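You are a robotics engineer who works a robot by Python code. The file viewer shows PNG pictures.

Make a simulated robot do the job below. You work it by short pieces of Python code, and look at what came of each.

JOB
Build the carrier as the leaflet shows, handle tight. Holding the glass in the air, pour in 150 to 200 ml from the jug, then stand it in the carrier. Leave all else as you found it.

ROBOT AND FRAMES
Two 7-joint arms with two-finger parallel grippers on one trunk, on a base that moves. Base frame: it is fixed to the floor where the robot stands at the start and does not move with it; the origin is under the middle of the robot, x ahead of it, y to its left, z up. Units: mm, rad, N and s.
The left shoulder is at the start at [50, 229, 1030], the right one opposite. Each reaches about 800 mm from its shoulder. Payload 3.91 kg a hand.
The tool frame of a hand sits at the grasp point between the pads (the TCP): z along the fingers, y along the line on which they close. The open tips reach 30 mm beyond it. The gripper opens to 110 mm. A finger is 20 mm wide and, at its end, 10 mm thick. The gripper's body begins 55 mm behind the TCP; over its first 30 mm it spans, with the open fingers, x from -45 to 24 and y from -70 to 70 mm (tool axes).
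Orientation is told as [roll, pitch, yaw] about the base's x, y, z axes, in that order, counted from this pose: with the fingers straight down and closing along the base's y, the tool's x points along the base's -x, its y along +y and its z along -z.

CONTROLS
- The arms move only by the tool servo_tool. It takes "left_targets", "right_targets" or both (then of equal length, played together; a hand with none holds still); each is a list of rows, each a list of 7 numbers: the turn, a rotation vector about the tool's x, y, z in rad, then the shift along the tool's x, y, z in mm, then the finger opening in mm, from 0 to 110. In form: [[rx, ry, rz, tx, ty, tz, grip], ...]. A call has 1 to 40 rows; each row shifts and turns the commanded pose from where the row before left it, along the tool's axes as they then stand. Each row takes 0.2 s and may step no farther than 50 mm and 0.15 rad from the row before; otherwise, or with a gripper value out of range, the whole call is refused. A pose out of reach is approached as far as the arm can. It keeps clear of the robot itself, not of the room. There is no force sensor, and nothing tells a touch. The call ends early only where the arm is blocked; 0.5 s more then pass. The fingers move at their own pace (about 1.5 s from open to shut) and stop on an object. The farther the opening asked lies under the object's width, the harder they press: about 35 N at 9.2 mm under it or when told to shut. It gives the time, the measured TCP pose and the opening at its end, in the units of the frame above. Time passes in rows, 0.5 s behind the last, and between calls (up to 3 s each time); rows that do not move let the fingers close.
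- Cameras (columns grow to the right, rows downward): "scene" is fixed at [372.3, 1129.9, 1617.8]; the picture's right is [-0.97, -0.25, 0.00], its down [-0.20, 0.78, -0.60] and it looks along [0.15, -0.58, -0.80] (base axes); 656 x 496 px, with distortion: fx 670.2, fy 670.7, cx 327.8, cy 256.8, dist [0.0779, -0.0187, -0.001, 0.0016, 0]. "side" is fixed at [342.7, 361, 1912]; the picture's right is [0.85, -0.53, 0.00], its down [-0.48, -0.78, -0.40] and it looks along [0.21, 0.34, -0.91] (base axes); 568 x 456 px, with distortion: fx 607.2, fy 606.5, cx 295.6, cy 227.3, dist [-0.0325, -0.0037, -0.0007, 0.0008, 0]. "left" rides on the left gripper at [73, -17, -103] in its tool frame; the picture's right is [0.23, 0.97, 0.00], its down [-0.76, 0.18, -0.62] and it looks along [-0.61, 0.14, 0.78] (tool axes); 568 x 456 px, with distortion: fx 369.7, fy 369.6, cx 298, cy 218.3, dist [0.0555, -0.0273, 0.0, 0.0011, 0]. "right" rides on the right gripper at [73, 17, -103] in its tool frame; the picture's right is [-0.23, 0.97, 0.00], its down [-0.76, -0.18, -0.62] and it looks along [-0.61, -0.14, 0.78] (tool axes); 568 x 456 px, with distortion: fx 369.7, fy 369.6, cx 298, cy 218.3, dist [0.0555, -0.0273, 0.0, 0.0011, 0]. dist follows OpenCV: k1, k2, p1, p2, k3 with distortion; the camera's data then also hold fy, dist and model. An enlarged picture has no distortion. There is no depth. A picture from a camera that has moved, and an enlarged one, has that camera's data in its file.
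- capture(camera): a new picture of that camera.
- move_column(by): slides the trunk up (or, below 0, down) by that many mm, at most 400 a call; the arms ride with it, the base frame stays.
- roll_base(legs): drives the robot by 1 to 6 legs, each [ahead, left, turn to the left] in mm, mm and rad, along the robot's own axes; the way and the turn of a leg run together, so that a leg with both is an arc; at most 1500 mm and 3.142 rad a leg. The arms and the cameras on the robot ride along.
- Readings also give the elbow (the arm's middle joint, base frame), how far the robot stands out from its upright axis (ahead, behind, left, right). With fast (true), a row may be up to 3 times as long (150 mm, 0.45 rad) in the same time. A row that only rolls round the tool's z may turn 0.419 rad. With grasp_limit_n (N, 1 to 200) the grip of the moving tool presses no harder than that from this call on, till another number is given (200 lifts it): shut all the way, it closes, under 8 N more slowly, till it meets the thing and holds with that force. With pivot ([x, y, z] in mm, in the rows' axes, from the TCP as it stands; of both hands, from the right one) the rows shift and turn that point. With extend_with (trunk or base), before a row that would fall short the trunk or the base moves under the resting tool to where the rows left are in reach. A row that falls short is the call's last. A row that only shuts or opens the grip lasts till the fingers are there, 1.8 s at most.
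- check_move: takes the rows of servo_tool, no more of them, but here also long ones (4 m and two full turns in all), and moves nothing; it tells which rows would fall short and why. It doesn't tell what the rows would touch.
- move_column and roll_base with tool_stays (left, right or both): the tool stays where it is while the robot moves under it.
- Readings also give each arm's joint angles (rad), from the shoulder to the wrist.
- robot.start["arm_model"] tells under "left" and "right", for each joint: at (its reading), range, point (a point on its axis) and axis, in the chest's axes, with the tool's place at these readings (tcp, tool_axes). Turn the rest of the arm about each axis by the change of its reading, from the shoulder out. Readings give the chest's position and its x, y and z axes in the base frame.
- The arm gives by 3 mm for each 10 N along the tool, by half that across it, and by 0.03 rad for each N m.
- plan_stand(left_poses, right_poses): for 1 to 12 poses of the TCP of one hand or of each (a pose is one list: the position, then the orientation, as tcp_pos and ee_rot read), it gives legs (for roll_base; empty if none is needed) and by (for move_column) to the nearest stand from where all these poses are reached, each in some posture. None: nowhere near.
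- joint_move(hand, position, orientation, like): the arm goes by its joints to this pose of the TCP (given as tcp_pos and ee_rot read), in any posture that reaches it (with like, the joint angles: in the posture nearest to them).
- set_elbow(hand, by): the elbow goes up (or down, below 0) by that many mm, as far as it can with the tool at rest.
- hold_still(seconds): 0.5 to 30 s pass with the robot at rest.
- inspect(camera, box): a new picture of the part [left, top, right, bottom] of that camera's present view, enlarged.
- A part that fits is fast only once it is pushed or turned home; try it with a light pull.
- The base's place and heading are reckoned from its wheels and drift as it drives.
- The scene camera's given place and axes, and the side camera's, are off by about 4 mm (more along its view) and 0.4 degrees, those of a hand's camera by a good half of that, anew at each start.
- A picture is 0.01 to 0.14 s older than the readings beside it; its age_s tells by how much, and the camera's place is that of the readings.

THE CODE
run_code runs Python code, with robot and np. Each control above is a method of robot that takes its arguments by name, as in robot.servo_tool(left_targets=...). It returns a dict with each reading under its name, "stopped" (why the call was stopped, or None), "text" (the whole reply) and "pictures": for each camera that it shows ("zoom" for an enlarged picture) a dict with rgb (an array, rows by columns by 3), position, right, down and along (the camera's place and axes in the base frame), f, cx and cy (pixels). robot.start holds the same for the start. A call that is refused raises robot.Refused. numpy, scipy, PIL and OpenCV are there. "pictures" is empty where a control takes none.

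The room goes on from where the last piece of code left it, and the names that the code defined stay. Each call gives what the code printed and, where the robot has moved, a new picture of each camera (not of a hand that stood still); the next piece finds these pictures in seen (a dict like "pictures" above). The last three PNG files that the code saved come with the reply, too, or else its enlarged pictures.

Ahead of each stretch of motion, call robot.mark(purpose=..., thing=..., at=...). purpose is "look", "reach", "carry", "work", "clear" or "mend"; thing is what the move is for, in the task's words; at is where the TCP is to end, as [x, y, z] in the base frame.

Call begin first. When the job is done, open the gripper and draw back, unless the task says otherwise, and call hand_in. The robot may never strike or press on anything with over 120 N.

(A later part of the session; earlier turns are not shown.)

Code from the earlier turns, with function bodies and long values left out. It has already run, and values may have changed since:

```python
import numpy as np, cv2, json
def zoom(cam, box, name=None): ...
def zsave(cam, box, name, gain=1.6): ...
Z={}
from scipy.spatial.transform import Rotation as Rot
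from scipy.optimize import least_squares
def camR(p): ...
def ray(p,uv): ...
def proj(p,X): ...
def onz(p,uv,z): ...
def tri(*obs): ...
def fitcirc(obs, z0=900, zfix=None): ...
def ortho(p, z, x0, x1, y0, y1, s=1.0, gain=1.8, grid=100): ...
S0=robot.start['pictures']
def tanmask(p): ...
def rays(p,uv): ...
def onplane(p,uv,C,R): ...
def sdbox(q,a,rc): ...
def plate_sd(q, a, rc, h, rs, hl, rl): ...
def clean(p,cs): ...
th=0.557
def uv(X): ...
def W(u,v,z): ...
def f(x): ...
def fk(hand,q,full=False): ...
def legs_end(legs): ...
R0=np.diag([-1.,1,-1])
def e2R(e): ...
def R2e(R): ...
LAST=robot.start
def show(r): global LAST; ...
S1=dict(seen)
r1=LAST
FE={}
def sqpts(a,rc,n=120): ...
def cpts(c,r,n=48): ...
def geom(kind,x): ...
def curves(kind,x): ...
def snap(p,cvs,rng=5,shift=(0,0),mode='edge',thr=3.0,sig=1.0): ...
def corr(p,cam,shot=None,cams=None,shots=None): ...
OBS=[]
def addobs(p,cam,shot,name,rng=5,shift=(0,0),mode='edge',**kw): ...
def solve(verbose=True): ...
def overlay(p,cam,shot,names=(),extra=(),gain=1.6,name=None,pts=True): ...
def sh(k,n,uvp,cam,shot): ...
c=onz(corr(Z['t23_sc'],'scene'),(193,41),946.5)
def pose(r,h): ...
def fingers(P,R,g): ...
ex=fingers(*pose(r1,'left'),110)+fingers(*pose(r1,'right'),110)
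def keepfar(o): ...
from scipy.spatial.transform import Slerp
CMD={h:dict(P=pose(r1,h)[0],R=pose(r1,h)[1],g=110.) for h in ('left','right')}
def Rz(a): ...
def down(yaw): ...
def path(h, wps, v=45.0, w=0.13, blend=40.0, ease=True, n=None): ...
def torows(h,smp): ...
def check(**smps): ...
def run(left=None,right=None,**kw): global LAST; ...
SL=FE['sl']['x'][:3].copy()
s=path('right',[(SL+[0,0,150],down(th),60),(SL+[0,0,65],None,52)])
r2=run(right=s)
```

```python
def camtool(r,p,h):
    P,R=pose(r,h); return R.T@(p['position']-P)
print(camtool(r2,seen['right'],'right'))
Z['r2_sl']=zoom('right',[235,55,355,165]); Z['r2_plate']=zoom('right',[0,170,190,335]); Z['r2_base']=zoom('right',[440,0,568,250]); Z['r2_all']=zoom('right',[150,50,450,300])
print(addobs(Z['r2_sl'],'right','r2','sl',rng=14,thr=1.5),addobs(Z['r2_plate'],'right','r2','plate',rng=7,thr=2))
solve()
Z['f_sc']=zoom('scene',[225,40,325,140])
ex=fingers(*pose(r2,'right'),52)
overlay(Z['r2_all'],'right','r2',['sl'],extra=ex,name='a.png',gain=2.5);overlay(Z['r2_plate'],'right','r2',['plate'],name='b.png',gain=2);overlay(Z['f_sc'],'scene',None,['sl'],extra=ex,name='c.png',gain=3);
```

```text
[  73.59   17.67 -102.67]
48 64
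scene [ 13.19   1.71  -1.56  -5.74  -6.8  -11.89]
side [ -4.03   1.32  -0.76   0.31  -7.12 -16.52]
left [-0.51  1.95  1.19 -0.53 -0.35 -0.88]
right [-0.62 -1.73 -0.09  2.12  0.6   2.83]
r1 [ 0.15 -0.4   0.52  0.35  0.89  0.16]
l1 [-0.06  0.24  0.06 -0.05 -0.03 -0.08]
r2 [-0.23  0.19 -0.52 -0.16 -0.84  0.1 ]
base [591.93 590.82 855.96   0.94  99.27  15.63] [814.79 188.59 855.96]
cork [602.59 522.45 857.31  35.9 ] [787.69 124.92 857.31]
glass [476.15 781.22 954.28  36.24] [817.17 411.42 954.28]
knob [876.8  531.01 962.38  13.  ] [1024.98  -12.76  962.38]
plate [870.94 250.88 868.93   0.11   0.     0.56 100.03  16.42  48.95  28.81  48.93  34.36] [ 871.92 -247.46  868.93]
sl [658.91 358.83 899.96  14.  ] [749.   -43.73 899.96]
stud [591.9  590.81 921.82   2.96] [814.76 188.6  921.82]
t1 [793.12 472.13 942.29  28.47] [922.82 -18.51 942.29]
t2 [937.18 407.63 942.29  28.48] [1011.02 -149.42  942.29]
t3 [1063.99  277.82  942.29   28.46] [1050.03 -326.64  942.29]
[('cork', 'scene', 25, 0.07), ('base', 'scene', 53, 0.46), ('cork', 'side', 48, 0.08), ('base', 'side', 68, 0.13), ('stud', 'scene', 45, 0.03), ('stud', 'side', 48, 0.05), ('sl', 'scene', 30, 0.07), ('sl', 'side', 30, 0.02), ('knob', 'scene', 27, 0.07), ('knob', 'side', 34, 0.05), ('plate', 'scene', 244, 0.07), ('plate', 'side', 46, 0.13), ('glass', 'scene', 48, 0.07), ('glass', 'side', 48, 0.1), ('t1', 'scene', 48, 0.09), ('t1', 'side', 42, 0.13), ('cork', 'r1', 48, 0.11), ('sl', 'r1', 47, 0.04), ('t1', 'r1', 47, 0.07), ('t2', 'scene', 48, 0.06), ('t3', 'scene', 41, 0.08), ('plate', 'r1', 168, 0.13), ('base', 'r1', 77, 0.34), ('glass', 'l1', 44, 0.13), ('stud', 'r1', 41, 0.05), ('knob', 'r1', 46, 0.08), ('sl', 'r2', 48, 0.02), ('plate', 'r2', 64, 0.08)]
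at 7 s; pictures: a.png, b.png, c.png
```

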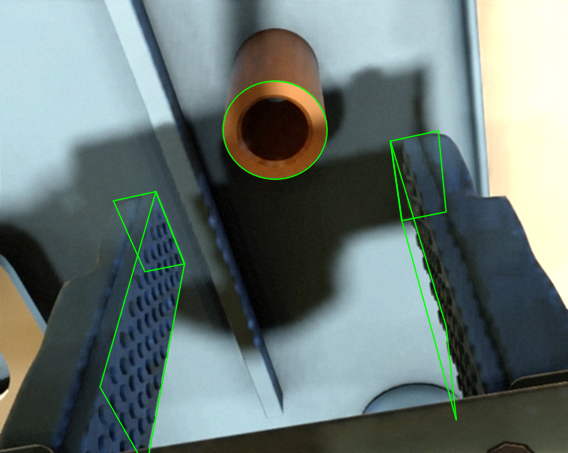

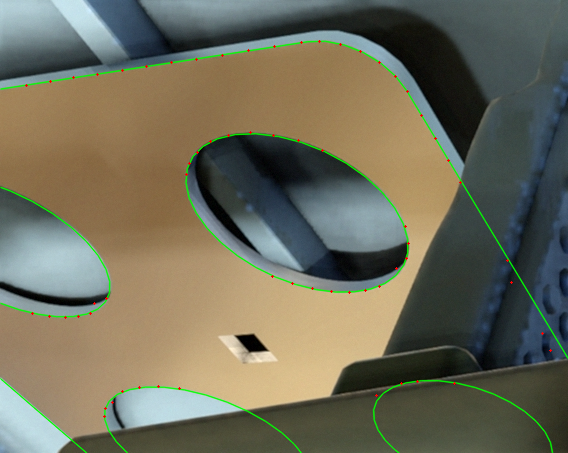

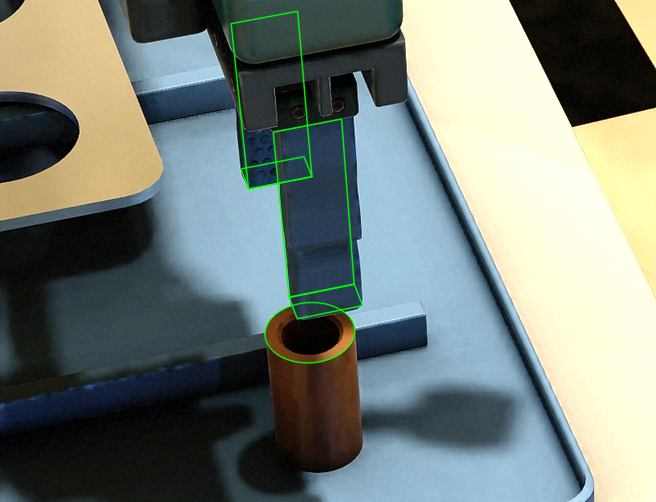

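```python
MOUNT={'left':np.array([73.3,-17,-102.7]),'right':np.array([73.,17,-103])}
def anchor(h,r,pic=None,a=0.6):
    P,R=pose(r,h)
    if pic is not None: P=(P+np.array(pic['position'])-R@MOUNT[h])/2
    c=CMD[h]; c['P']=c['P']+a*(P-c['P']); c['R']=Rot.from_rotvec(a*Rot.from_matrix(R@c['R'].T).as_rotvec()).as_matrix()@c['R']
anchor('right',r2,seen['right'],0.75)
SL=FE['sl']['x'][:3].copy()
s=path('right',[(SL+[0,0,35],down(th),46),(SL+[0,0,0.5],None,44)],v=30)
s+=[(s[-1][0],s[-1][1],15.)]
r3=run(right=s)
```

```text
right uv [749.62 -42.74 901.1 ] rot [-0.002, -0.004, 0.557] grip 26.1 meas-cmd(uv) [0.61 1.   0.64] mrad [ 0.42 -4.45 -0.  ] q [1.583, 0.735, -1.77, 2.211, -1.682, 1.414, -1.646] elb [ 703.48 -335.5  1140.3 ]
clock 8.8 chest [303.0, 286.8, 1141.3] rows 5
at 9 s; pictures: scene, right, side
```

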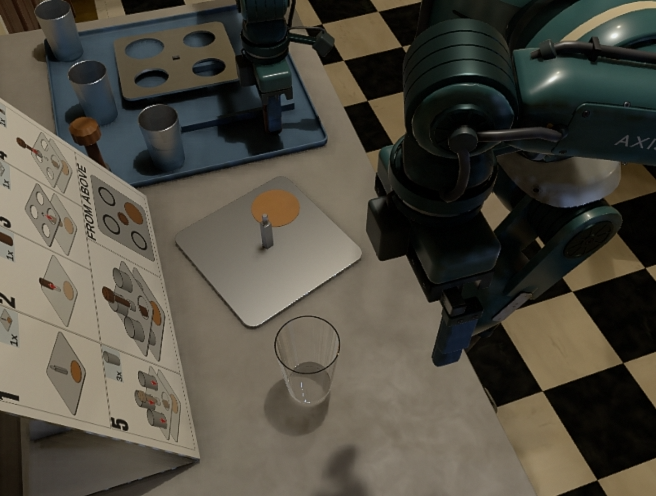

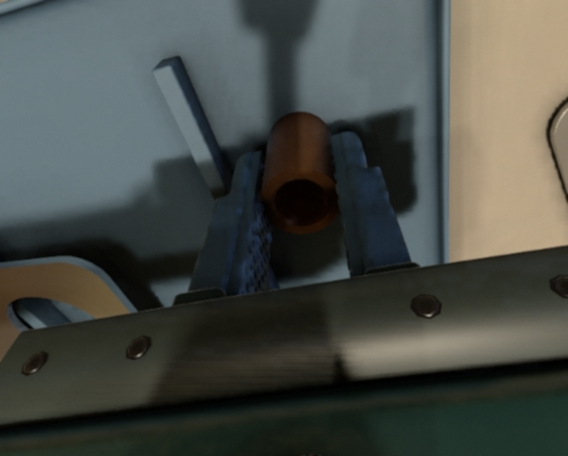

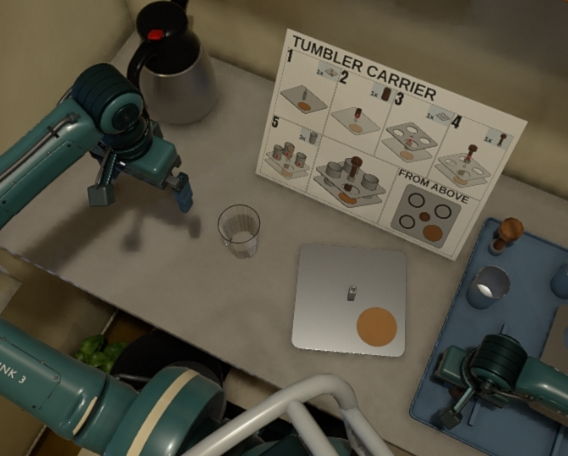

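```python
Z['r3_sl']=zoom('right',[240,100,370,245]); p3=seen['right']
print(uv(p3['position']-pose(r3,'right')[1]@MOUNT['right']), R2e(camR(p3).T@camR(S1['right'])@pose(r1,'right')[1]))
anchor('right',r3,p3,0.4)
ST=FE['stud']['x'][:3].copy()
robot.mark(purpose='carry',thing='spacer sleeve onto the post',at=[float(ST[0]),float(ST[1]),902.])
s=path('right',[(SL+[0,0,85],down(th),None),(ST+[0,0,75],None,None),(ST+[0,0,54],None,None,20)],v=42)
r4=run(right=s)
Z['r4_sl']=zoom('right',[235,60,365,245]);Z['s4']=zoom('scene',[225,165,305,260])
overlay(Z['r4_sl'],'right','r4',['stud','cork'],name='a.png',gain=2.5);overlay(Z['s4'],'scene',None,['stud'],name='b.png',gain=2.5);
```

```text
[749.54 -42.69 901.03] [-0.   -0.    0.56]
right uv [814.34 188.5  976.2 ] rot [0.002, -0.002, 0.558] grip 26.1 meas-cmd(uv) [-0.42 -0.1   0.38] mrad [ 2.76 -0.64  1.  ] q [1.709, -0.044, -1.635, 1.433, -1.428, 1.518, -1.662] elb [ 765.43 -109.84 1179.7 ]
clock 11.5 chest [303.7, 285.5, 1137.9] rows 11
at 11 s; pictures: scene, right, side, a.png, b.png
```

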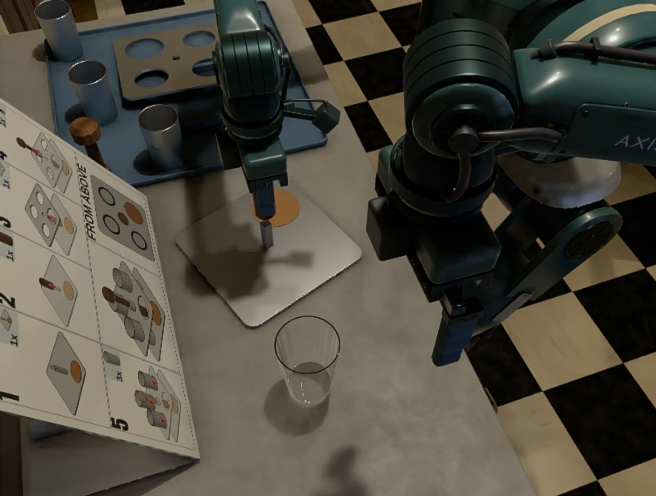

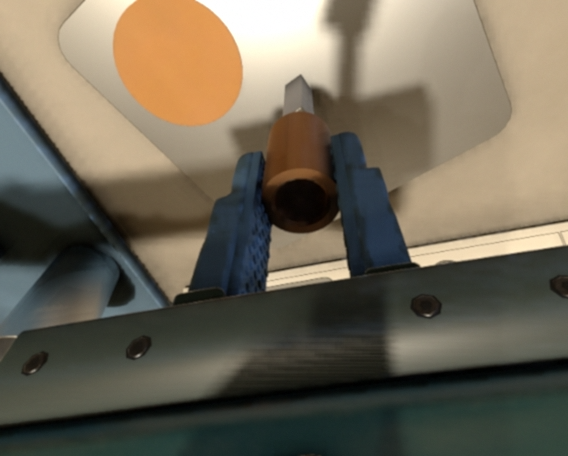

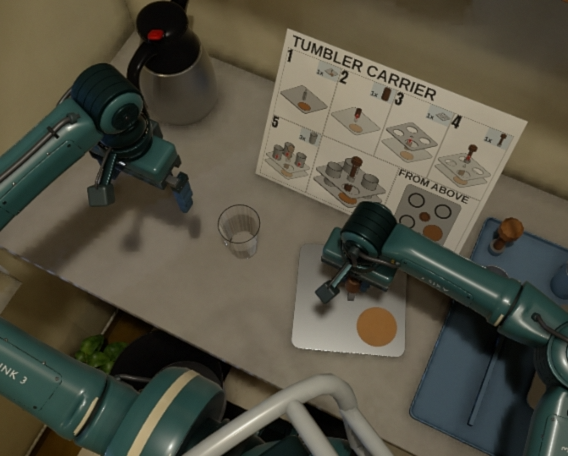

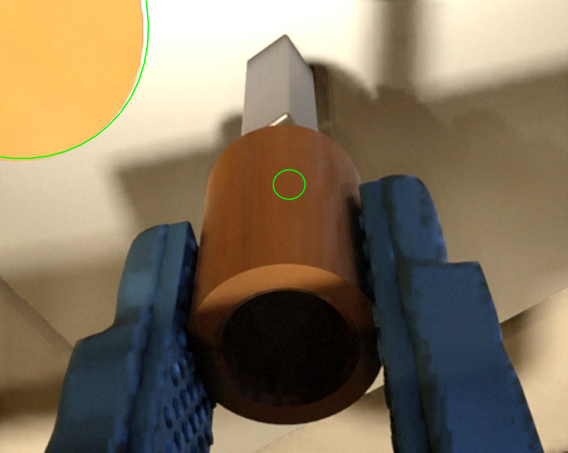

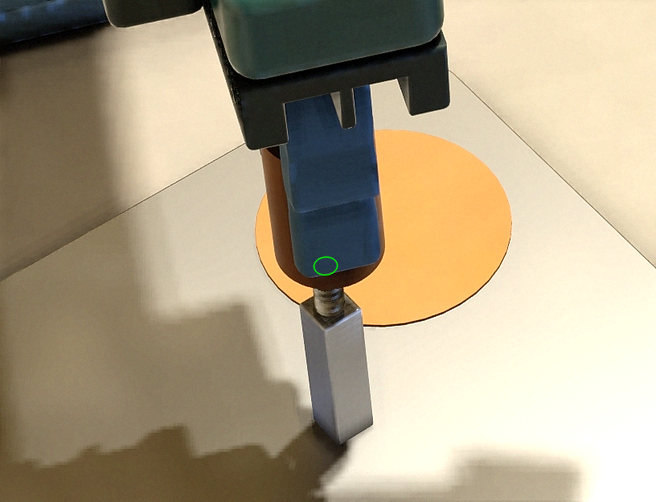

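```python
p4=seen['right']
Z['r4_base']=zoom('right',[40,0,290,200]);Z['r4_base2']=zoom('right',[330,0,568,200]);Z['d4']=zoom('side',[320,262,385,320])
print(addobs(Z['r4_base'],'right','r4','cork',rng=7,thr=2),addobs(Z['r4_base'],'right','r4','base',rng=6,thr=1),addobs(Z['r4_base2'],'right','r4','base',rng=6,thr=1))
for o in OBS[-2:]: keepfar(o)
OBS[:]=[o for o in OBS if not(o['name']=='base' and o['cam']=='scene')]
solve()
C=lambda k,cam,shot=None: corr(Z[k],cam,shot)
def circ3(c,r,R=np.eye(3)): return np.array(c)+np.c_[cpts((0,0),r),np.zeros(48)]@R.T
def fitr(obs,r,c0,R=np.eye(3),zfix=None):
    def f(x): return np.concatenate([np.linalg.norm(onplane(p,P,x,R),axis=1)-r for p,P in obs]+[[0 if zfix is None else (x[2]-zfix)*5]])
    s=least_squares(f,c0,loss='soft_l1',f_scale=0.2); return s.x,np.median(np.abs(s.fun))
pc=C('r4_sl','right','r4'); ps=C('s4','scene')
top,e=fitr([(pc,[(290,264),(188,335),(290,424),(384,350),(220,400),(350,405),(240,277),(340,280)])],14,ST+[0,0,54]);print('top',uv(top),e)
top,e=fitr([(pc,snap(pc,[circ3(top,14)],4,thr=1))],14,top);print('top',uv(top),e)
bot=top-[0,0,46]
b1=snap(pc,[circ3(bot,14)],8,thr=2);b1=b1[b1[:,1]<175]; b2=snap(ps,[circ3(bot,14)],8,thr=2);b2=b2[b2[:,1]>262]
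bot,e=fitr([(pc,b1),(ps,b2)],14,bot);print('bot',uv(bot),e,len(b1),len(b2),'stud',uv(FE['stud']['x'][:3]))
def post():
    b=FE['base']['x'];c=FE['stud']['x'][:3];sq=np.array([[6,6,0],[-6,6,0],[-6,-6,0],[6,-6,0]])@Rz(b[3]).T
    return [sq+[c[0],c[1],b[2]],sq+[c[0],c[1],c[2]-16.3]]
ex=[circ3(top,14),circ3(bot,14)]+post()
overlay(Z['r4_sl'],'right','r4',['stud','cork'],ex,name='a.png',gain=2.5);overlay(Z['s4'],'scene',None,['stud'],ex,name='b.png',gain=2.5);overlay(Z['d4'],'side',None,['stud'],ex,name='c.png',gain=2.5);
```

```text
38 24 14
scene [ 12.56   1.59  -1.    -5.5   -6.28 -10.27]
side [ -4.74   2.19  -0.48   1.1   -5.99 -15.23]
left [-0.88  2.05  1.33 -0.64 -0.74 -1.02]
right [-0.32 -1.89 -0.71  2.1  -0.41  3.71]
r1 [-0.17 -0.43  0.93 -0.    0.7   0.38]
l1 [-0.11  0.25  0.07 -0.06 -0.07 -0.09]
r2 [-0.54  0.23 -0.39 -0.19 -1.    0.12]
r4 [ 0.67 -0.04 -0.58  0.39  0.26 -0.17]
base [592.03 590.44 857.02   0.94  99.14  16.31] [814.67 188.22 857.02]
cork [602.59 522.1  857.62  35.86] [787.51 124.63 857.62]
glass [476.62 780.96 954.46  36.22] [817.42 410.95 954.46]
knob [876.63 530.24 962.77  12.99] [1024.43  -13.33  962.77]
plate [870.35 250.29 869.42   0.11   0.     0.56  99.96  16.4   48.93  28.8   48.89  34.33] [ 871.11 -247.65  869.42]
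sl [658.6  358.52 900.3   13.99] [748.57 -43.84 900.3 ]
stud [592.01 590.46 922.08   2.96] [814.66 188.25 922.08]
t1 [792.9  471.53 942.66  28.46] [922.32 -18.9  942.66]
t2 [936.85 406.75 942.66  28.47] [1010.26 -149.99  942.66]
t3 [1063.48  276.69  942.66   28.45] [1049.   -327.33  942.66]
[('cork', 'scene', 25, 0.09), ('cork', 'side', 48, 0.1), ('base', 'side', 68, 0.18), ('stud', 'scene', 45, 0.03), ('stud', 'side', 48, 0.05), ('sl', 'scene', 30, 0.07), ('sl', 'side', 30, 0.02), ('knob', 'scene', 27, 0.06), ('knob', 'side', 34, 0.05), ('plate', 'scene', 244, 0.07), ('plate', 'side', 46, 0.14), ('glass', 'scene', 48, 0.07), ('glass', 'side', 48, 0.11), ('t1', 'scene', 48, 0.08), ('t1', 'side', 42, 0.13), ('cork', 'r1', 48, 0.09), ('sl', 'r1', 47, 0.04), ('t1', 'r1', 47, 0.07), ('t2', 'scene', 48, 0.06), ('t3', 'scene', 41, 0.08), ('plate', 'r1', 168, 0.13), ('base', 'r1', 77, 0.54), ('glass', 'l1', 44, 0.13), ('stud', 'r1', 41, 0.05), ('knob', 'r1', 46, 0.09), ('sl', 'r2', 48, 0.03), ('plate', 'r2', 64, 0.08), ('cork', 'r4', 38, 0.07), ('base', 'r4', 24, 0.15), ('base', 'r4', 14, 0.09)]
top [815.05 188.52 973.11] 0.15639661965494156
top [813.76 188.68 974.65] 0.038736308772861605
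bot [813.16 188.93 929.94] 0.031898329814914916 18 19 stud [814.66 188.25 922.08]
at 11 s; pictures: a.png, b.png, c.png
```

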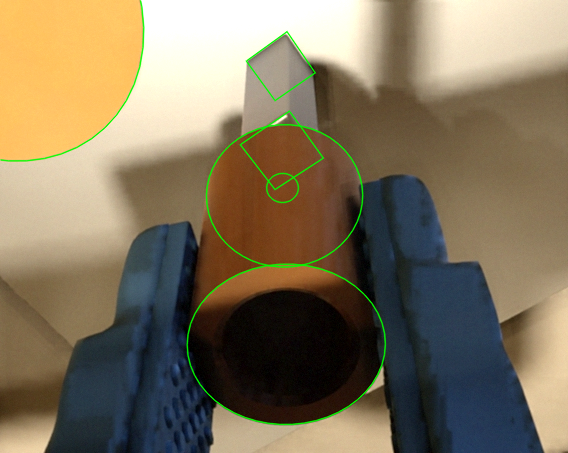

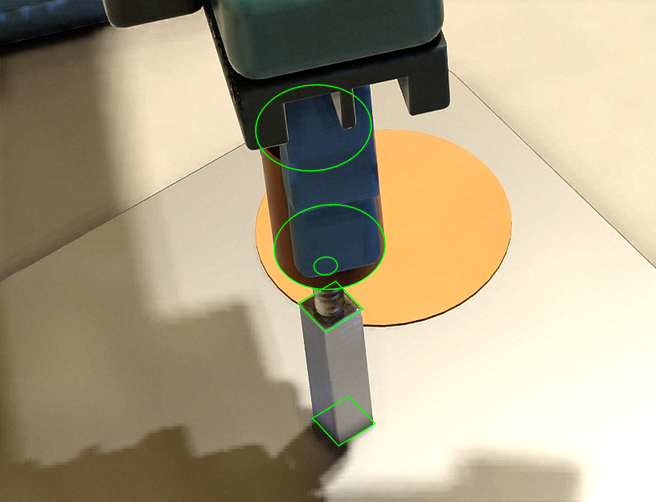

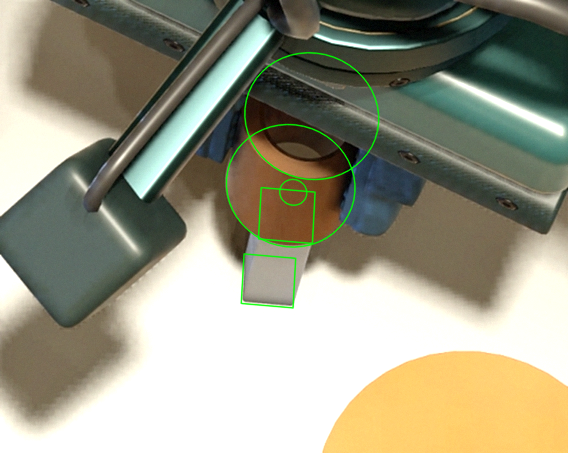

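```python
ST=FE['stud']['x'][:3].copy()
d=ST-(0.7*bot+0.3*top); d[2]=0
P0=CMD['right']['P'].copy()
s=path('right',[(P0+d+[0,0,-12],None,None,14),(P0+d+[0,0,-32],None,None,9),(P0+d+[0,0,-72],None,None,16)],blend=6)
r5=run(right=s)
Z['r5']=zsave('right',[200,60,400,250],'a.png',2.5);Z['s5']=zsave('scene',[225,175,305,270],'b.png',2.5)
```

```text
right uv [815.89 187.77 903.5 ] rot [0.002, -0.002, 0.558] grip 25.7 meas-cmd(uv) [-0.2  -0.23 -0.32] mrad [ 2.76 -0.64  1.  ] q [1.59, -0.054, -1.735, 1.422, -1.531, 1.408, -1.658] elb [ 769.16 -106.51 1139.9 ]
clock 13.3 chest [303.7, 285.6, 1137.9] rows 8
at 13 s; pictures: scene, right, side, a.png, b.png
```

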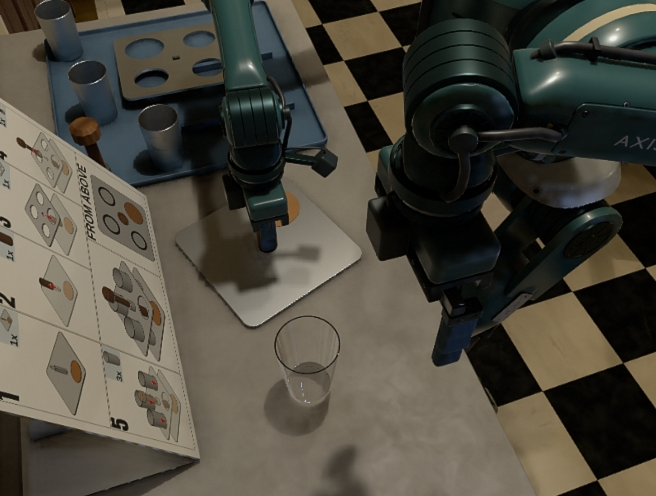

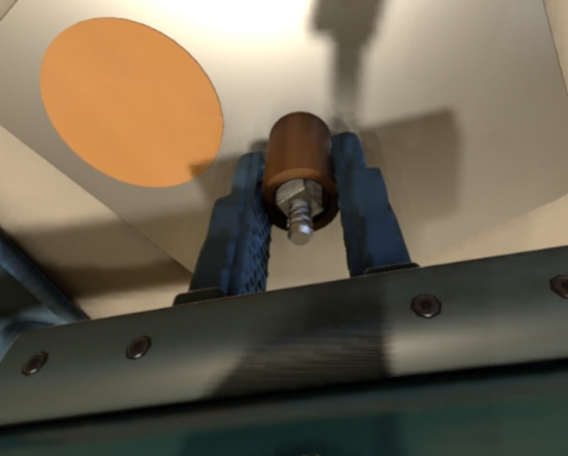

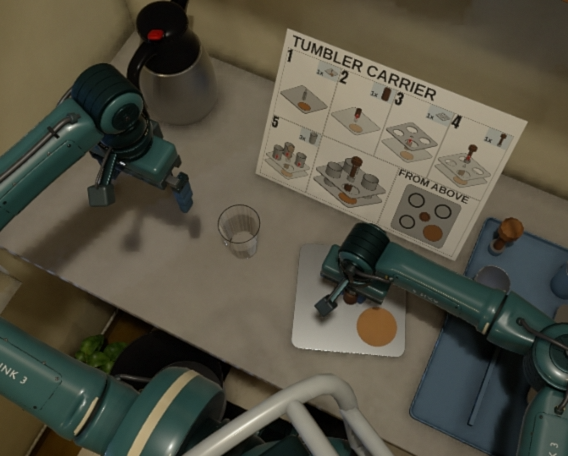

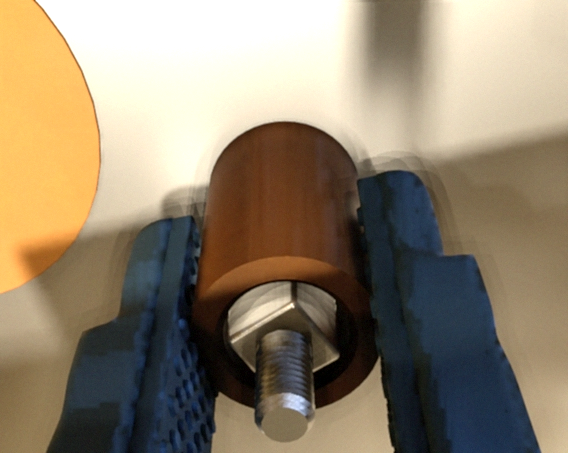

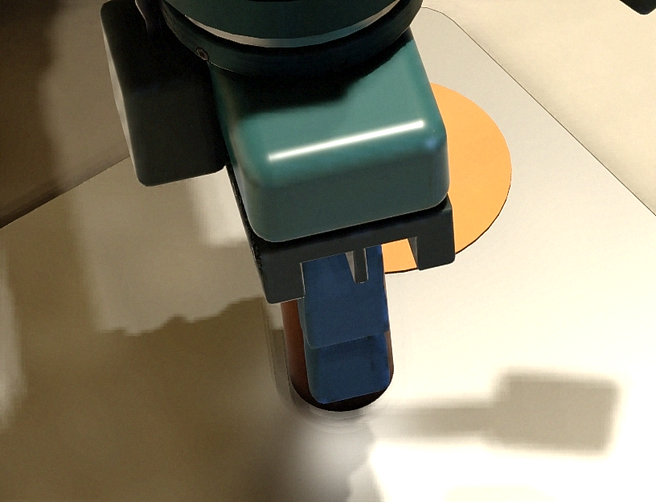

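```python
anchor('right',r5,seen['right'],0.3)
pl=FE['plate']['x']; PC=pl[:3].copy(); PR=Rot.from_euler('xyz',pl[3:6]).as_matrix(); print(np.degrees(pl[3:6]))
RG=PR@down(-np.pi/4); n=PR[:,2]
robot.mark(purpose='clear',thing='spacer sleeve',at=[float(x) for x in CMD['right']['P']+[0,0,100]])
P0=CMD['right']['P'].copy()
run(right=[(P0,CMD['right']['R'],42.)])
robot.mark(purpose='reach',thing='top plate of the carrier',at=[float(x) for x in PC+n*23])
s=path('right',[(P0+[0,0,62],None,46),(P0+W(0,-60,112),None,60),(PC+n*135,RG,100),(PC+n*65,RG,100,30)],v=45,blend=45)
check(right=s); r6=run(right=s)
```

```text
[ 6.55  0.06 32.03]
right uv [815.8  187.82 903.5 ] rot [0.002, -0.004, 0.558] grip 41.9 meas-cmd(uv) [-0.16 -0.06 -0.09] mrad [ 2.99 -2.14  0.7 ] q [1.59, -0.054, -1.735, 1.422, -1.531, 1.408, -1.658] elb [ 769.16 -106.51 1139.9 ]
clock 13.9 chest [303.7, 285.6, 1137.9] rows 1
check: every row is in reach
right uv [ 870.88 -254.92  935.  ] rot [0.078, 0.081, -0.224] grip 99.3 meas-cmd(uv) [-0.32  0.15  1.01] mrad [-2.27 -0.04 -0.73] q [1.609, 1.157, -1.674, 1.709, -1.466, 1.443, -1.803] elb [ 607.64 -420.72 1143.8 ]
clock 17.7 chest [302.8, 286.1, 1140.0] rows 16
at 18 s; pictures: scene, right, side
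```

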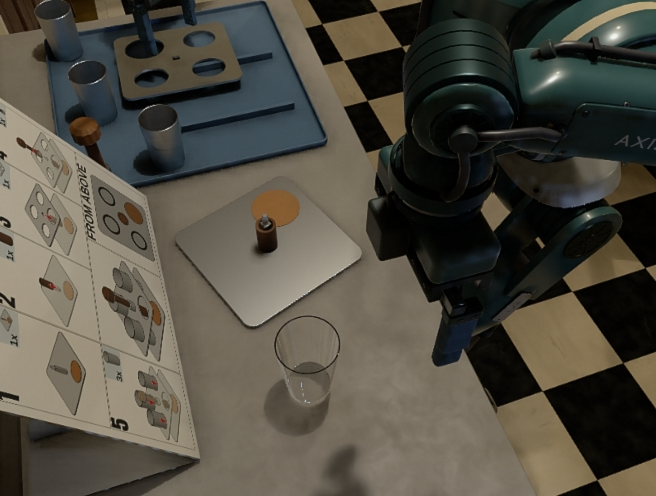

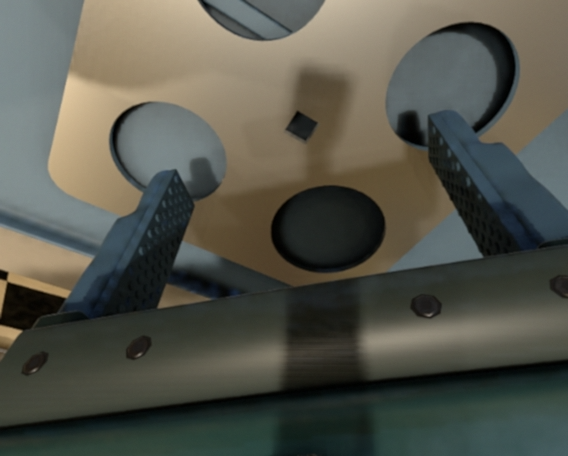

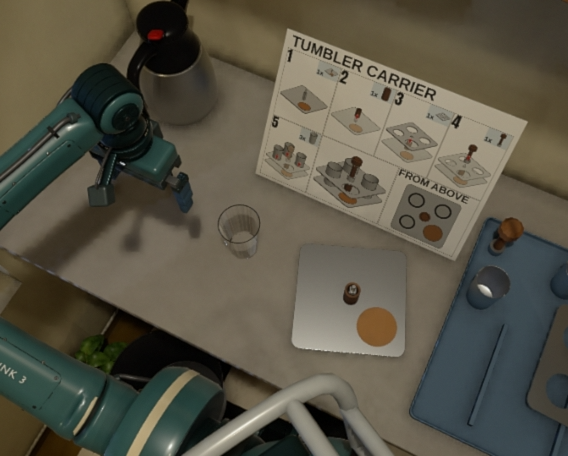

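```python
p6=seen['right']
Z['r6a']=zoom('right',[40,0,340,280]);Z['r6b']=zoom('right',[260,0,568,280]);Z['r6c']=zoom('right',[255,88,350,164])
print(addobs(Z['r6a'],'right','r6','plate',rng=9,thr=2),addobs(Z['r6b'],'right','r6','plate',rng=9,thr=2))
OBS[:]=[o for o in OBS if not(o['name']=='base' and o['shot']=='r1')]
solve(False)
print(addobs(Z['r6a'],'right','r6','plate',rng=3,thr=2),addobs(Z['r6b'],'right','r6','plate',rng=3,thr=2))
solve()
pl=FE['plate']['x']; PC=pl[:3].copy(); PR=Rot.from_euler('xyz',pl[3:6]).as_matrix(); print(np.degrees(pl[3:6]))
sq=lambda a,z=0: PC+np.array([[a,a,z],[-a,a,z],[-a,-a,z],[a,-a,z]])@PR.T
Z['s6']=zoom('scene',[235,195,300,260])
overlay(Z['r6b'],'right','r6',['plate'],fingers(*pose(r6,'right'),100),name='a.png',gain=1.8);overlay(Z['r6c'],'right','r6',['plate'],[sq(6.4)],name='b.png',gain=2.5);overlay(Z['s6'],'scene',None,['stud','cork'],post(),name='c.png',gain=2.5);
```

```text
88 86
90 85
scene [ 12.6    1.91  -1.13  -5.31  -6.76 -10.78]
side [ -3.89   1.63  -1.02   0.57  -6.46 -15.8 ]
left [-0.96  2.01  1.56 -0.59 -0.79 -1.02]
right [-0.74 -1.62 -0.27  2.43 -0.17  2.59]
r1 [-0.06 -0.44  0.97 -0.25  0.51  0.82]
l1 [-0.12  0.25  0.09 -0.05 -0.07 -0.09]
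r2 [-0.69  0.22 -0.18 -0.13 -1.01  0.33]
r4 [ 0.8  -0.21 -0.33  0.42  0.51 -0.69]
r6 [-0.13  0.23 -0.47  0.18 -0.02 -0.23]
base [592.56 590.33 856.17   0.94  99.38  16.79] [815.06 187.85 856.17]
cork [603.22 521.91 856.98  35.89] [787.95 124.13 856.98]
glass [476.92 780.97 953.94  36.25] [817.69 410.8  953.94]
knob [877.5  530.25 962.24  13.01] [1025.17  -13.78  962.24]
plate [871.45 249.97 868.81   0.11   0.     0.56 100.05  16.45  48.97  28.84  48.96  34.28] [ 871.87 -248.5   868.81]
sl [659.39 358.19 899.7   14.01] [749.07 -44.53 899.7 ]
stud [592.56 590.35 921.5    2.97] [815.08 187.86 921.5 ]
t1 [793.74 471.42 942.11  28.49] [922.98 -19.44 942.11]
t2 [937.89 406.65 942.11  28.5 ] [1011.09 -150.63  942.11]
t3 [1064.77  276.51  942.11   28.49] [1050.   -328.17  942.11]
[('cork', 'scene', 25, 0.08), ('cork', 'side', 48, 0.11), ('base', 'side', 68, 0.21), ('stud', 'scene', 45, 0.03), ('stud', 'side', 48, 0.05), ('sl', 'scene', 30, 0.07), ('sl', 'side', 30, 0.02), ('knob', 'scene', 27, 0.06), ('knob', 'side', 34, 0.05), ('plate', 'scene', 244, 0.07), ('plate', 'side', 46, 0.13), ('glass', 'scene', 48, 0.07), ('glass', 'side', 48, 0.11), ('t1', 'scene', 48, 0.08), ('t1', 'side', 42, 0.13), ('cork', 'r1', 48, 0.09), ('sl', 'r1', 47, 0.04), ('t1', 'r1', 47, 0.07), ('t2', 'scene', 48, 0.06), ('t3', 'scene', 41, 0.08), ('plate', 'r1', 168, 0.15), ('glass', 'l1', 44, 0.12), ('stud', 'r1', 41, 0.05), ('knob', 'r1', 46, 0.08), ('sl', 'r2', 48, 0.02), ('plate', 'r2', 64, 0.08), ('cork', 'r4', 38, 0.05), ('base', 'r4', 24, 0.08), ('base', 'r4', 14, 0.09), ('plate', 'r6', 90, 0.04), ('plate', 'r6', 85, 0.07)]
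[ 6.53  0.07 32.06]
at 18 s; pictures: a.png, b.png, c.png
```

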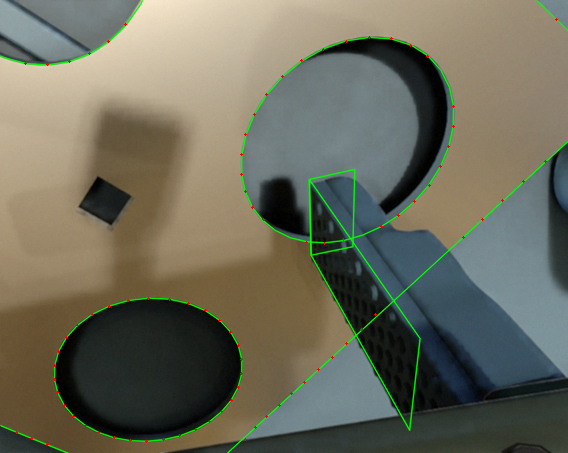

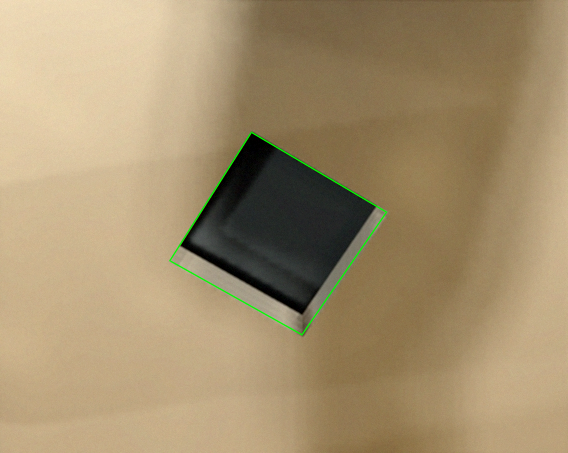

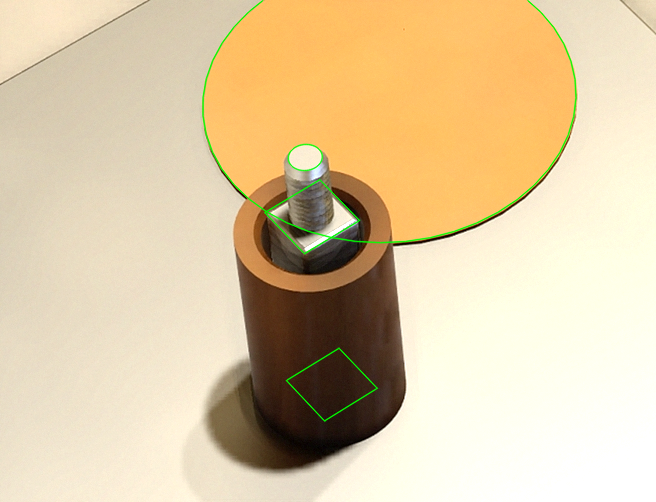

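```python
SAMP={'right':[(robot.start,S0['right']),(r1,S1['right']),(r2,Z['r2_sl']),(r3,p3),(r4,p4),(r6,p6)],'left':[(robot.start,S0['left']),(r1,S1['left'])]}
MR={}
def mountavg():
    for h in SAMP:
        MR[h]=Rot.from_matrix([pose(r,h)[1].T@camR(p).T for r,p in SAMP[h]]).mean().as_matrix()
mountavg(); print(MR['right'].T.round(4).tolist(), np.mean([camtool(r,p,'right') for r,p in SAMP['right']],0))
def handpose(h,p,shot):
    q=corr(p,h,shot,cams={h:np.zeros(6)}); R=camR(q).T@MR[h].T; return q['position']-R@MOUNT[h],R
Ph,Rh=handpose('right',p6,'r6'); print(uv(Ph),uv(pose(r6,'right')[0]),uv(CMD['right']['P']),1000*Rot.from_matrix(Rh@CMD['right']['R'].T).as_rotvec())
def anchor2(h,p,shot,a=0.8,b=0.6):
    P,R=handpose(h,p,shot); c=CMD[h]; c['P']=c['P']+a*(P-c['P']); c['R']=Rot.from_rotvec(b*Rot.from_matrix(R@c['R'].T).as_rotvec()).as_matrix()@c['R']
anchor2('right',p6,'r6')
RG=PR@down(-np.pi/4); n=PR[:,2]
s=path('right',[(PC+n*38,RG,97,20),(PC+n*21.5,RG,96,10)],blend=5)
s+=[(s[-1][0],s[-1][1],70.)]
r7=run(right=s)
Z['r7']=zsave('right',[90,100,500,330],'a.png',2);Z['s7']=zsave('scene',[105,0,255,115],'b.png',2.5)
```

```text
[[-0.2277, 0.9737, -0.001], [-0.7613, -0.1787, -0.6233], [-0.6071, -0.1411, 0.782]] [  72.74   16.5  -103.32]
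[ 870.54 -255.68  934.65] [ 870.88 -254.92  935.  ] [ 871.2  -255.06  933.99] [-0.65  0.68 -2.34]
right uv [ 872.17 -249.24  890.  ] rot [0.078, 0.082, -0.224] grip 80.2 meas-cmd(uv) [ 0.27  1.71 -0.17] mrad [-1.72  1.04 -1.2 ] q [1.52, 1.131, -1.698, 1.689, -1.513, 1.342, -1.799] elb [ 613.09 -415.75 1132.3 ]
clock 19.6 chest [302.8, 286.1, 1140.0] rows 6
at 20 s; pictures: scene, right, side, a.png, b.png
```

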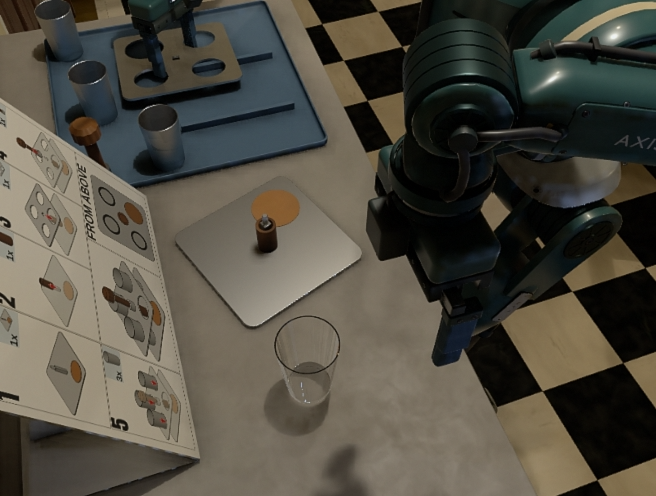

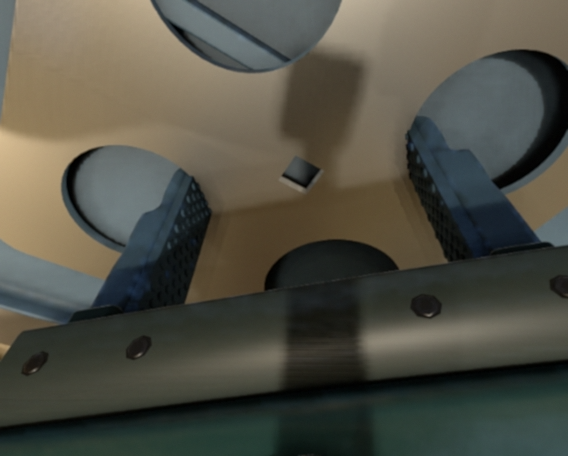

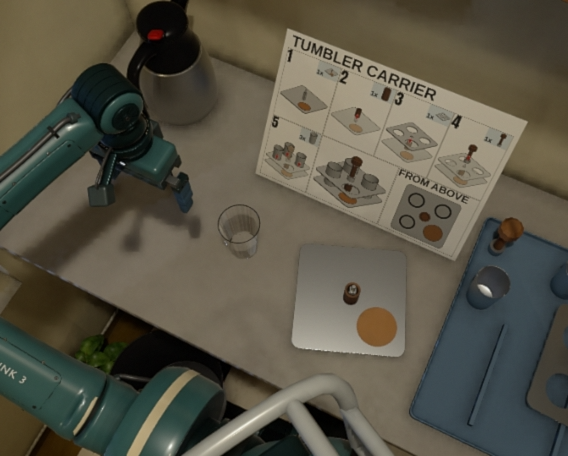

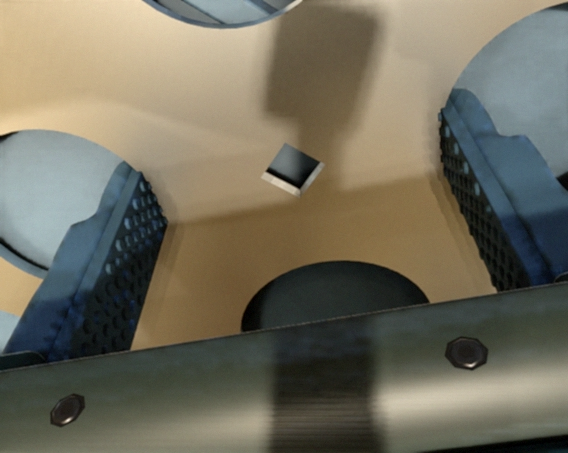

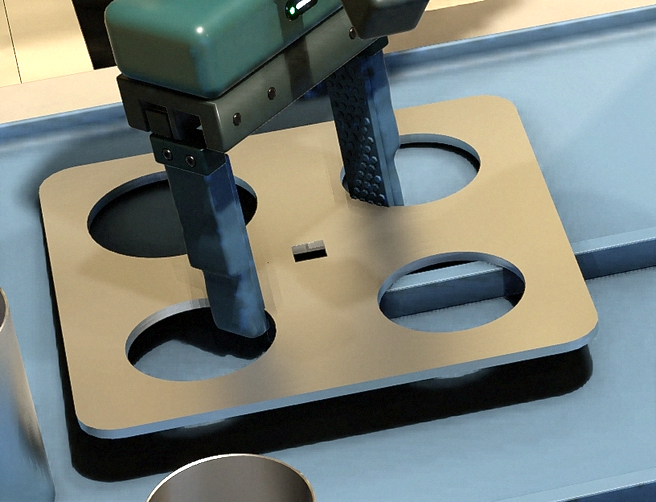

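```python
p7=seen['right']; SAMP['right'].append((r7,p7))
def toolcam(p,h):
    # the picture's camera put into the tool frame (mount as calibrated)
    q=dict(p); q['position']=MOUNT[h].copy(); q['right'],q['down'],q['along']=MR[h].T; return corr(q,h)
def fitplate(pics,C0,R0_,its=(8,3),thr=2,mask=None):
    shape=FE['plate']['x'][6:]; C,R=np.array(C0,float),R0_
    for rng in its:
        obs=[]
        for p in pics:
            P=snap(p,[C+np.c_[q,np.zeros(len(q))]@R.T for q in geom('plate',FE['plate']['x'])[3]()],rng,thr=thr)
            if mask and len(P): P=P[mask(p,P)]
            if len(P): obs.append((p,P))
        def f(x): return np.concatenate([plate_sd(onplane(p,P,C+x[:3],R@Rot.from_rotvec(x[3:]/100).as_matrix()),*shape) for p,P in obs])
        s=least_squares(f,np.zeros(6),loss='cauchy',f_scale=0.25); C=C+s.x[:3];R=R@Rot.from_rotvec(s.x[3:]/100).as_matrix()
    return C,R,np.median(np.abs(s.fun)),len(s.fun)
def plateinhand(C0=(0,0,21.5),R0_=down(-np.pi/4).T):
    pics=[toolcam(zoom('right',b),'right') for b in ([0,0,310,290],[260,0,568,270])]
    C,R,e,n_=fitplate(pics,C0,R0_,(12,5,3)); print('plate in tool',C,1000*Rot.from_matrix(R@down(-np.pi/4)).as_rotvec(),e,n_); return C,R
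Ct,Rt=plateinhand()
ST=FE['stud']['x'][:3].copy()
robot.mark(purpose='carry',thing='top plate onto the post',at=[float(ST[0]),float(ST[1]),928.])
P0=CMD['right']['P'].copy(); yaw0=FE['plate']['x'][5]-np.pi/4
s=path('right',[(P0+[0,0,12],None,None,10),(P0+W(-5,0,45),down(yaw0),None,20)],blend=6)
r8=run(right=s); Ct,Rt=plateinhand(Ct,Rt)
```

```text
plate in tool [-0.16  0.43 21.11] [-1.95 -2.85 -2.75] 0.05667015520809571 108
right uv [ 867.72 -250.71  934.6 ] rot [0.006, 0.002, -0.226] grip 80.2 meas-cmd(uv) [ 0.82  0.24 -0.57] mrad [ 6.3   0.61 -0.17] q [1.613, 1.129, -1.672, 1.759, -1.562, 1.501, -1.717] elb [ 611.72 -416.43 1142.8 ]
clock 21.0 chest [303.0, 286.0, 1140.0] rows 5
plate in tool [-0.12  0.45 21.05] [-0.7  -2.67 -2.39] 0.10024282593711042 106
at 21 s; pictures: scene, right, side, 098_zoom.png, 100_zoom.png, 101_zoom.png
```

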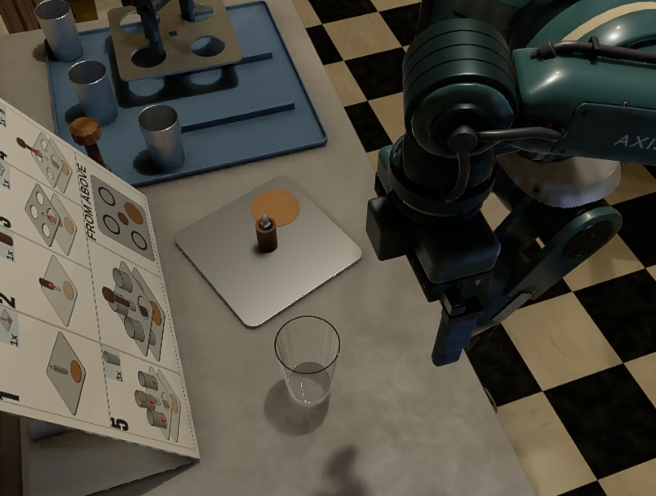

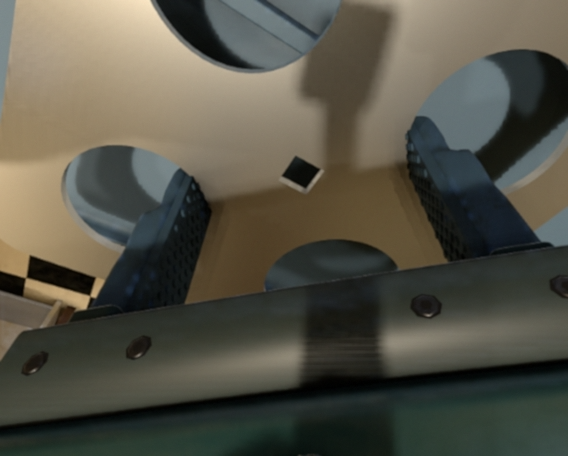

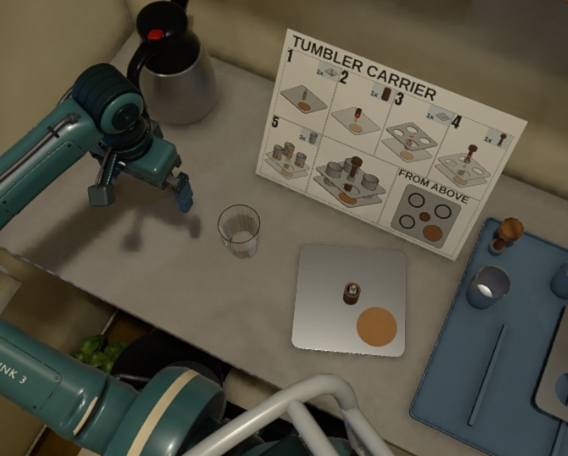

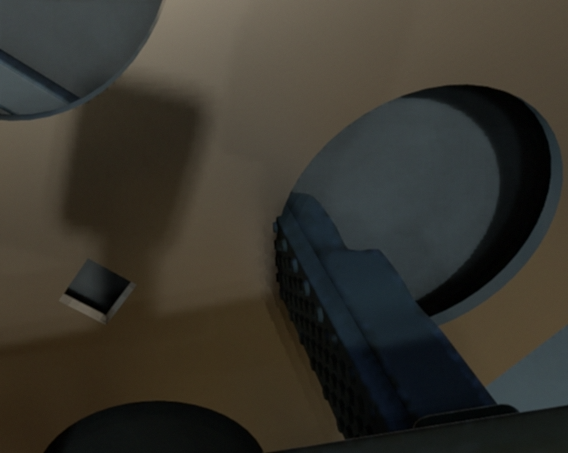

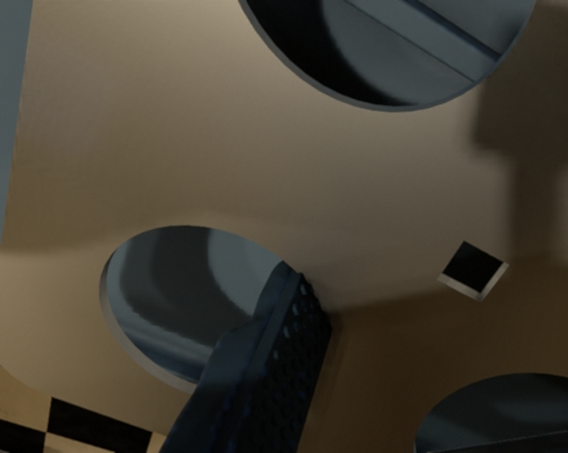

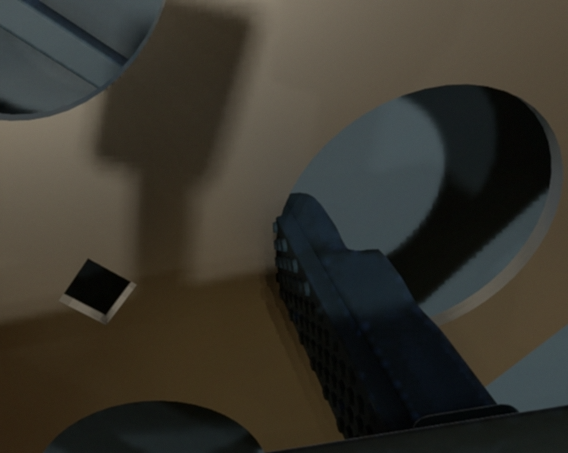

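```python
anchor('right',r8,seen['right'],0.3)
ck=FE['cork']['x'];print(FE['base']['x'][3],np.arctan2(ck[1]-ST[1],ck[0]-ST[0])+3*np.pi/4)
byaw=FE['base']['x'][3]
Rgoal=Rz(byaw-np.pi/2)   # plate frame at the goal: large hole (+,-) over the cork
Rh=Rgoal@Rt.T; 
def hand_for(Cw): return np.array(Cw)-Rh@Ct
P0=CMD['right']['P'].copy()
Ph=hand_for([ST[0],ST[1],932.5])
s=path('right',[(P0+W(-15,5,68),None,None),(Ph+[0,0,45],Rh,None),(Ph,Rh,None,16)],v=38,w=0.11,blend=30)
check(right=s); r9=run(right=s)
```

```text
0.9431362300790221 0.9399216757536508
check: every row is in reach
right uv [814.4  188.22 953.3 ] rot [0.001, 0.002, -1.412] grip 80.2 meas-cmd(uv) [-0.3   0.13 -0.25] mrad [-0.4  -1.79  3.45] q [1.703, -0.047, -1.707, 1.438, -1.419, 1.445, 0.307] elb [ 766.86 -108.49 1176.4 ]
clock 25.0 chest [303.7, 286.7, 1139.7] rows 18
at 25 s; pictures: scene, right, side
```

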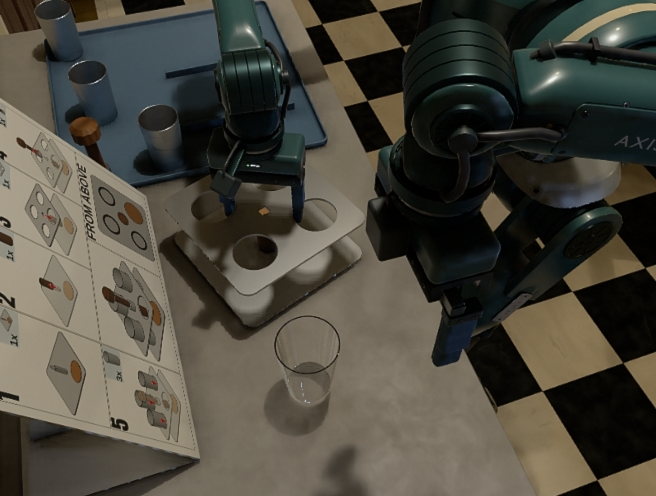

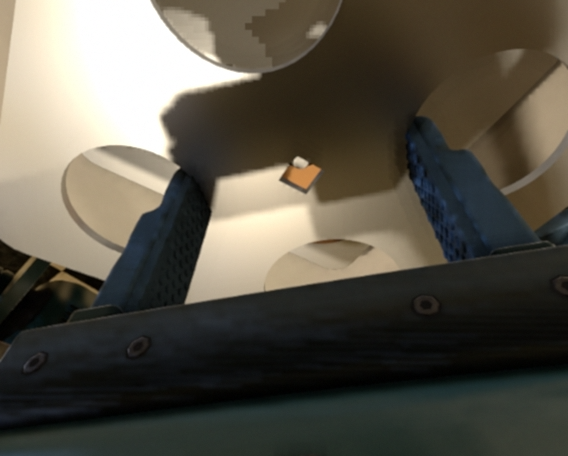

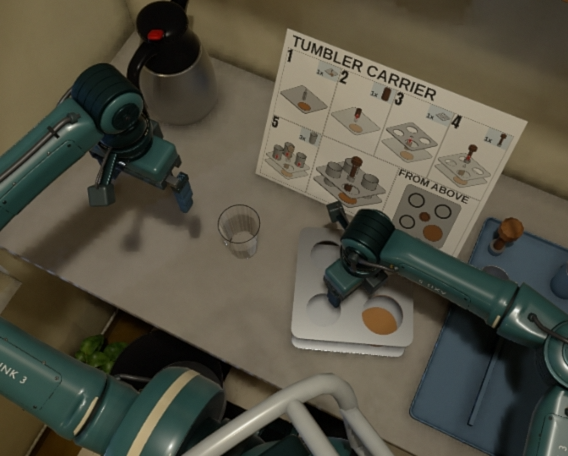

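```python
p9=seen['right']; SAMP['right'].append((r9,p9))
Z['s9']=zoom('scene',[160,160,375,310]);Z['d9']=zoom('side',[280,220,425,360]);Z['r9']=zoom('right',[255,135,350,211]);Z['s9c']=zoom('scene',[220,190,330,275])
Pm,Rm=pose(r9,'right')
pics=[corr(Z['s9'],'scene'),corr(Z['d9'],'side'),corr(Z['s9c'],'scene')]
Cw,Rw,e,n_=fitplate(pics,Pm+Rm@Ct,Rm@Rt,(6,4,3),thr=1.2); print(uv(Cw),uv(ST),1000*Rot.from_matrix(Rw@Rgoal.T).as_rotvec(),e,n_)
def platecurves(C,R): return [C+np.c_[q,np.zeros(len(q))]@R.T for q in geom('plate',FE['plate']['x'])[3]()]+[C+np.array([[6.4,6.4,0],[-6.4,6.4,0],[-6.4,-6.4,0],[6.4,-6.4,0]])@R.T]
overlay(Z['s9c'],'scene',None,[],platecurves(Cw,Rw),name='a.png',gain=2);overlay(Z['d9'],'side',None,[],platecurves(Cw,Rw),name='b.png',gain=1.6)
# stud seen from the hand camera, taking the hand's pose from the fitted plate
Rh_=Rw@Rt.T; Ph_=Cw-Rh_@Ct
tc=toolcam(Z['r9'],'right')
overlay(tc,None,None,[],platecurves(Ct,Rt)+[(c-Ph_)@Rh_ for c in curves('circ',FE['stud']['x'])],name='c.png',gain=1.5);
```

```text
[815.46 188.26 932.74] [815.08 187.86 921.5 ] [ 1.86 -0.13  3.15] 0.1285699274264509 455
at 25 s; pictures: a.png, b.png, c.png
```

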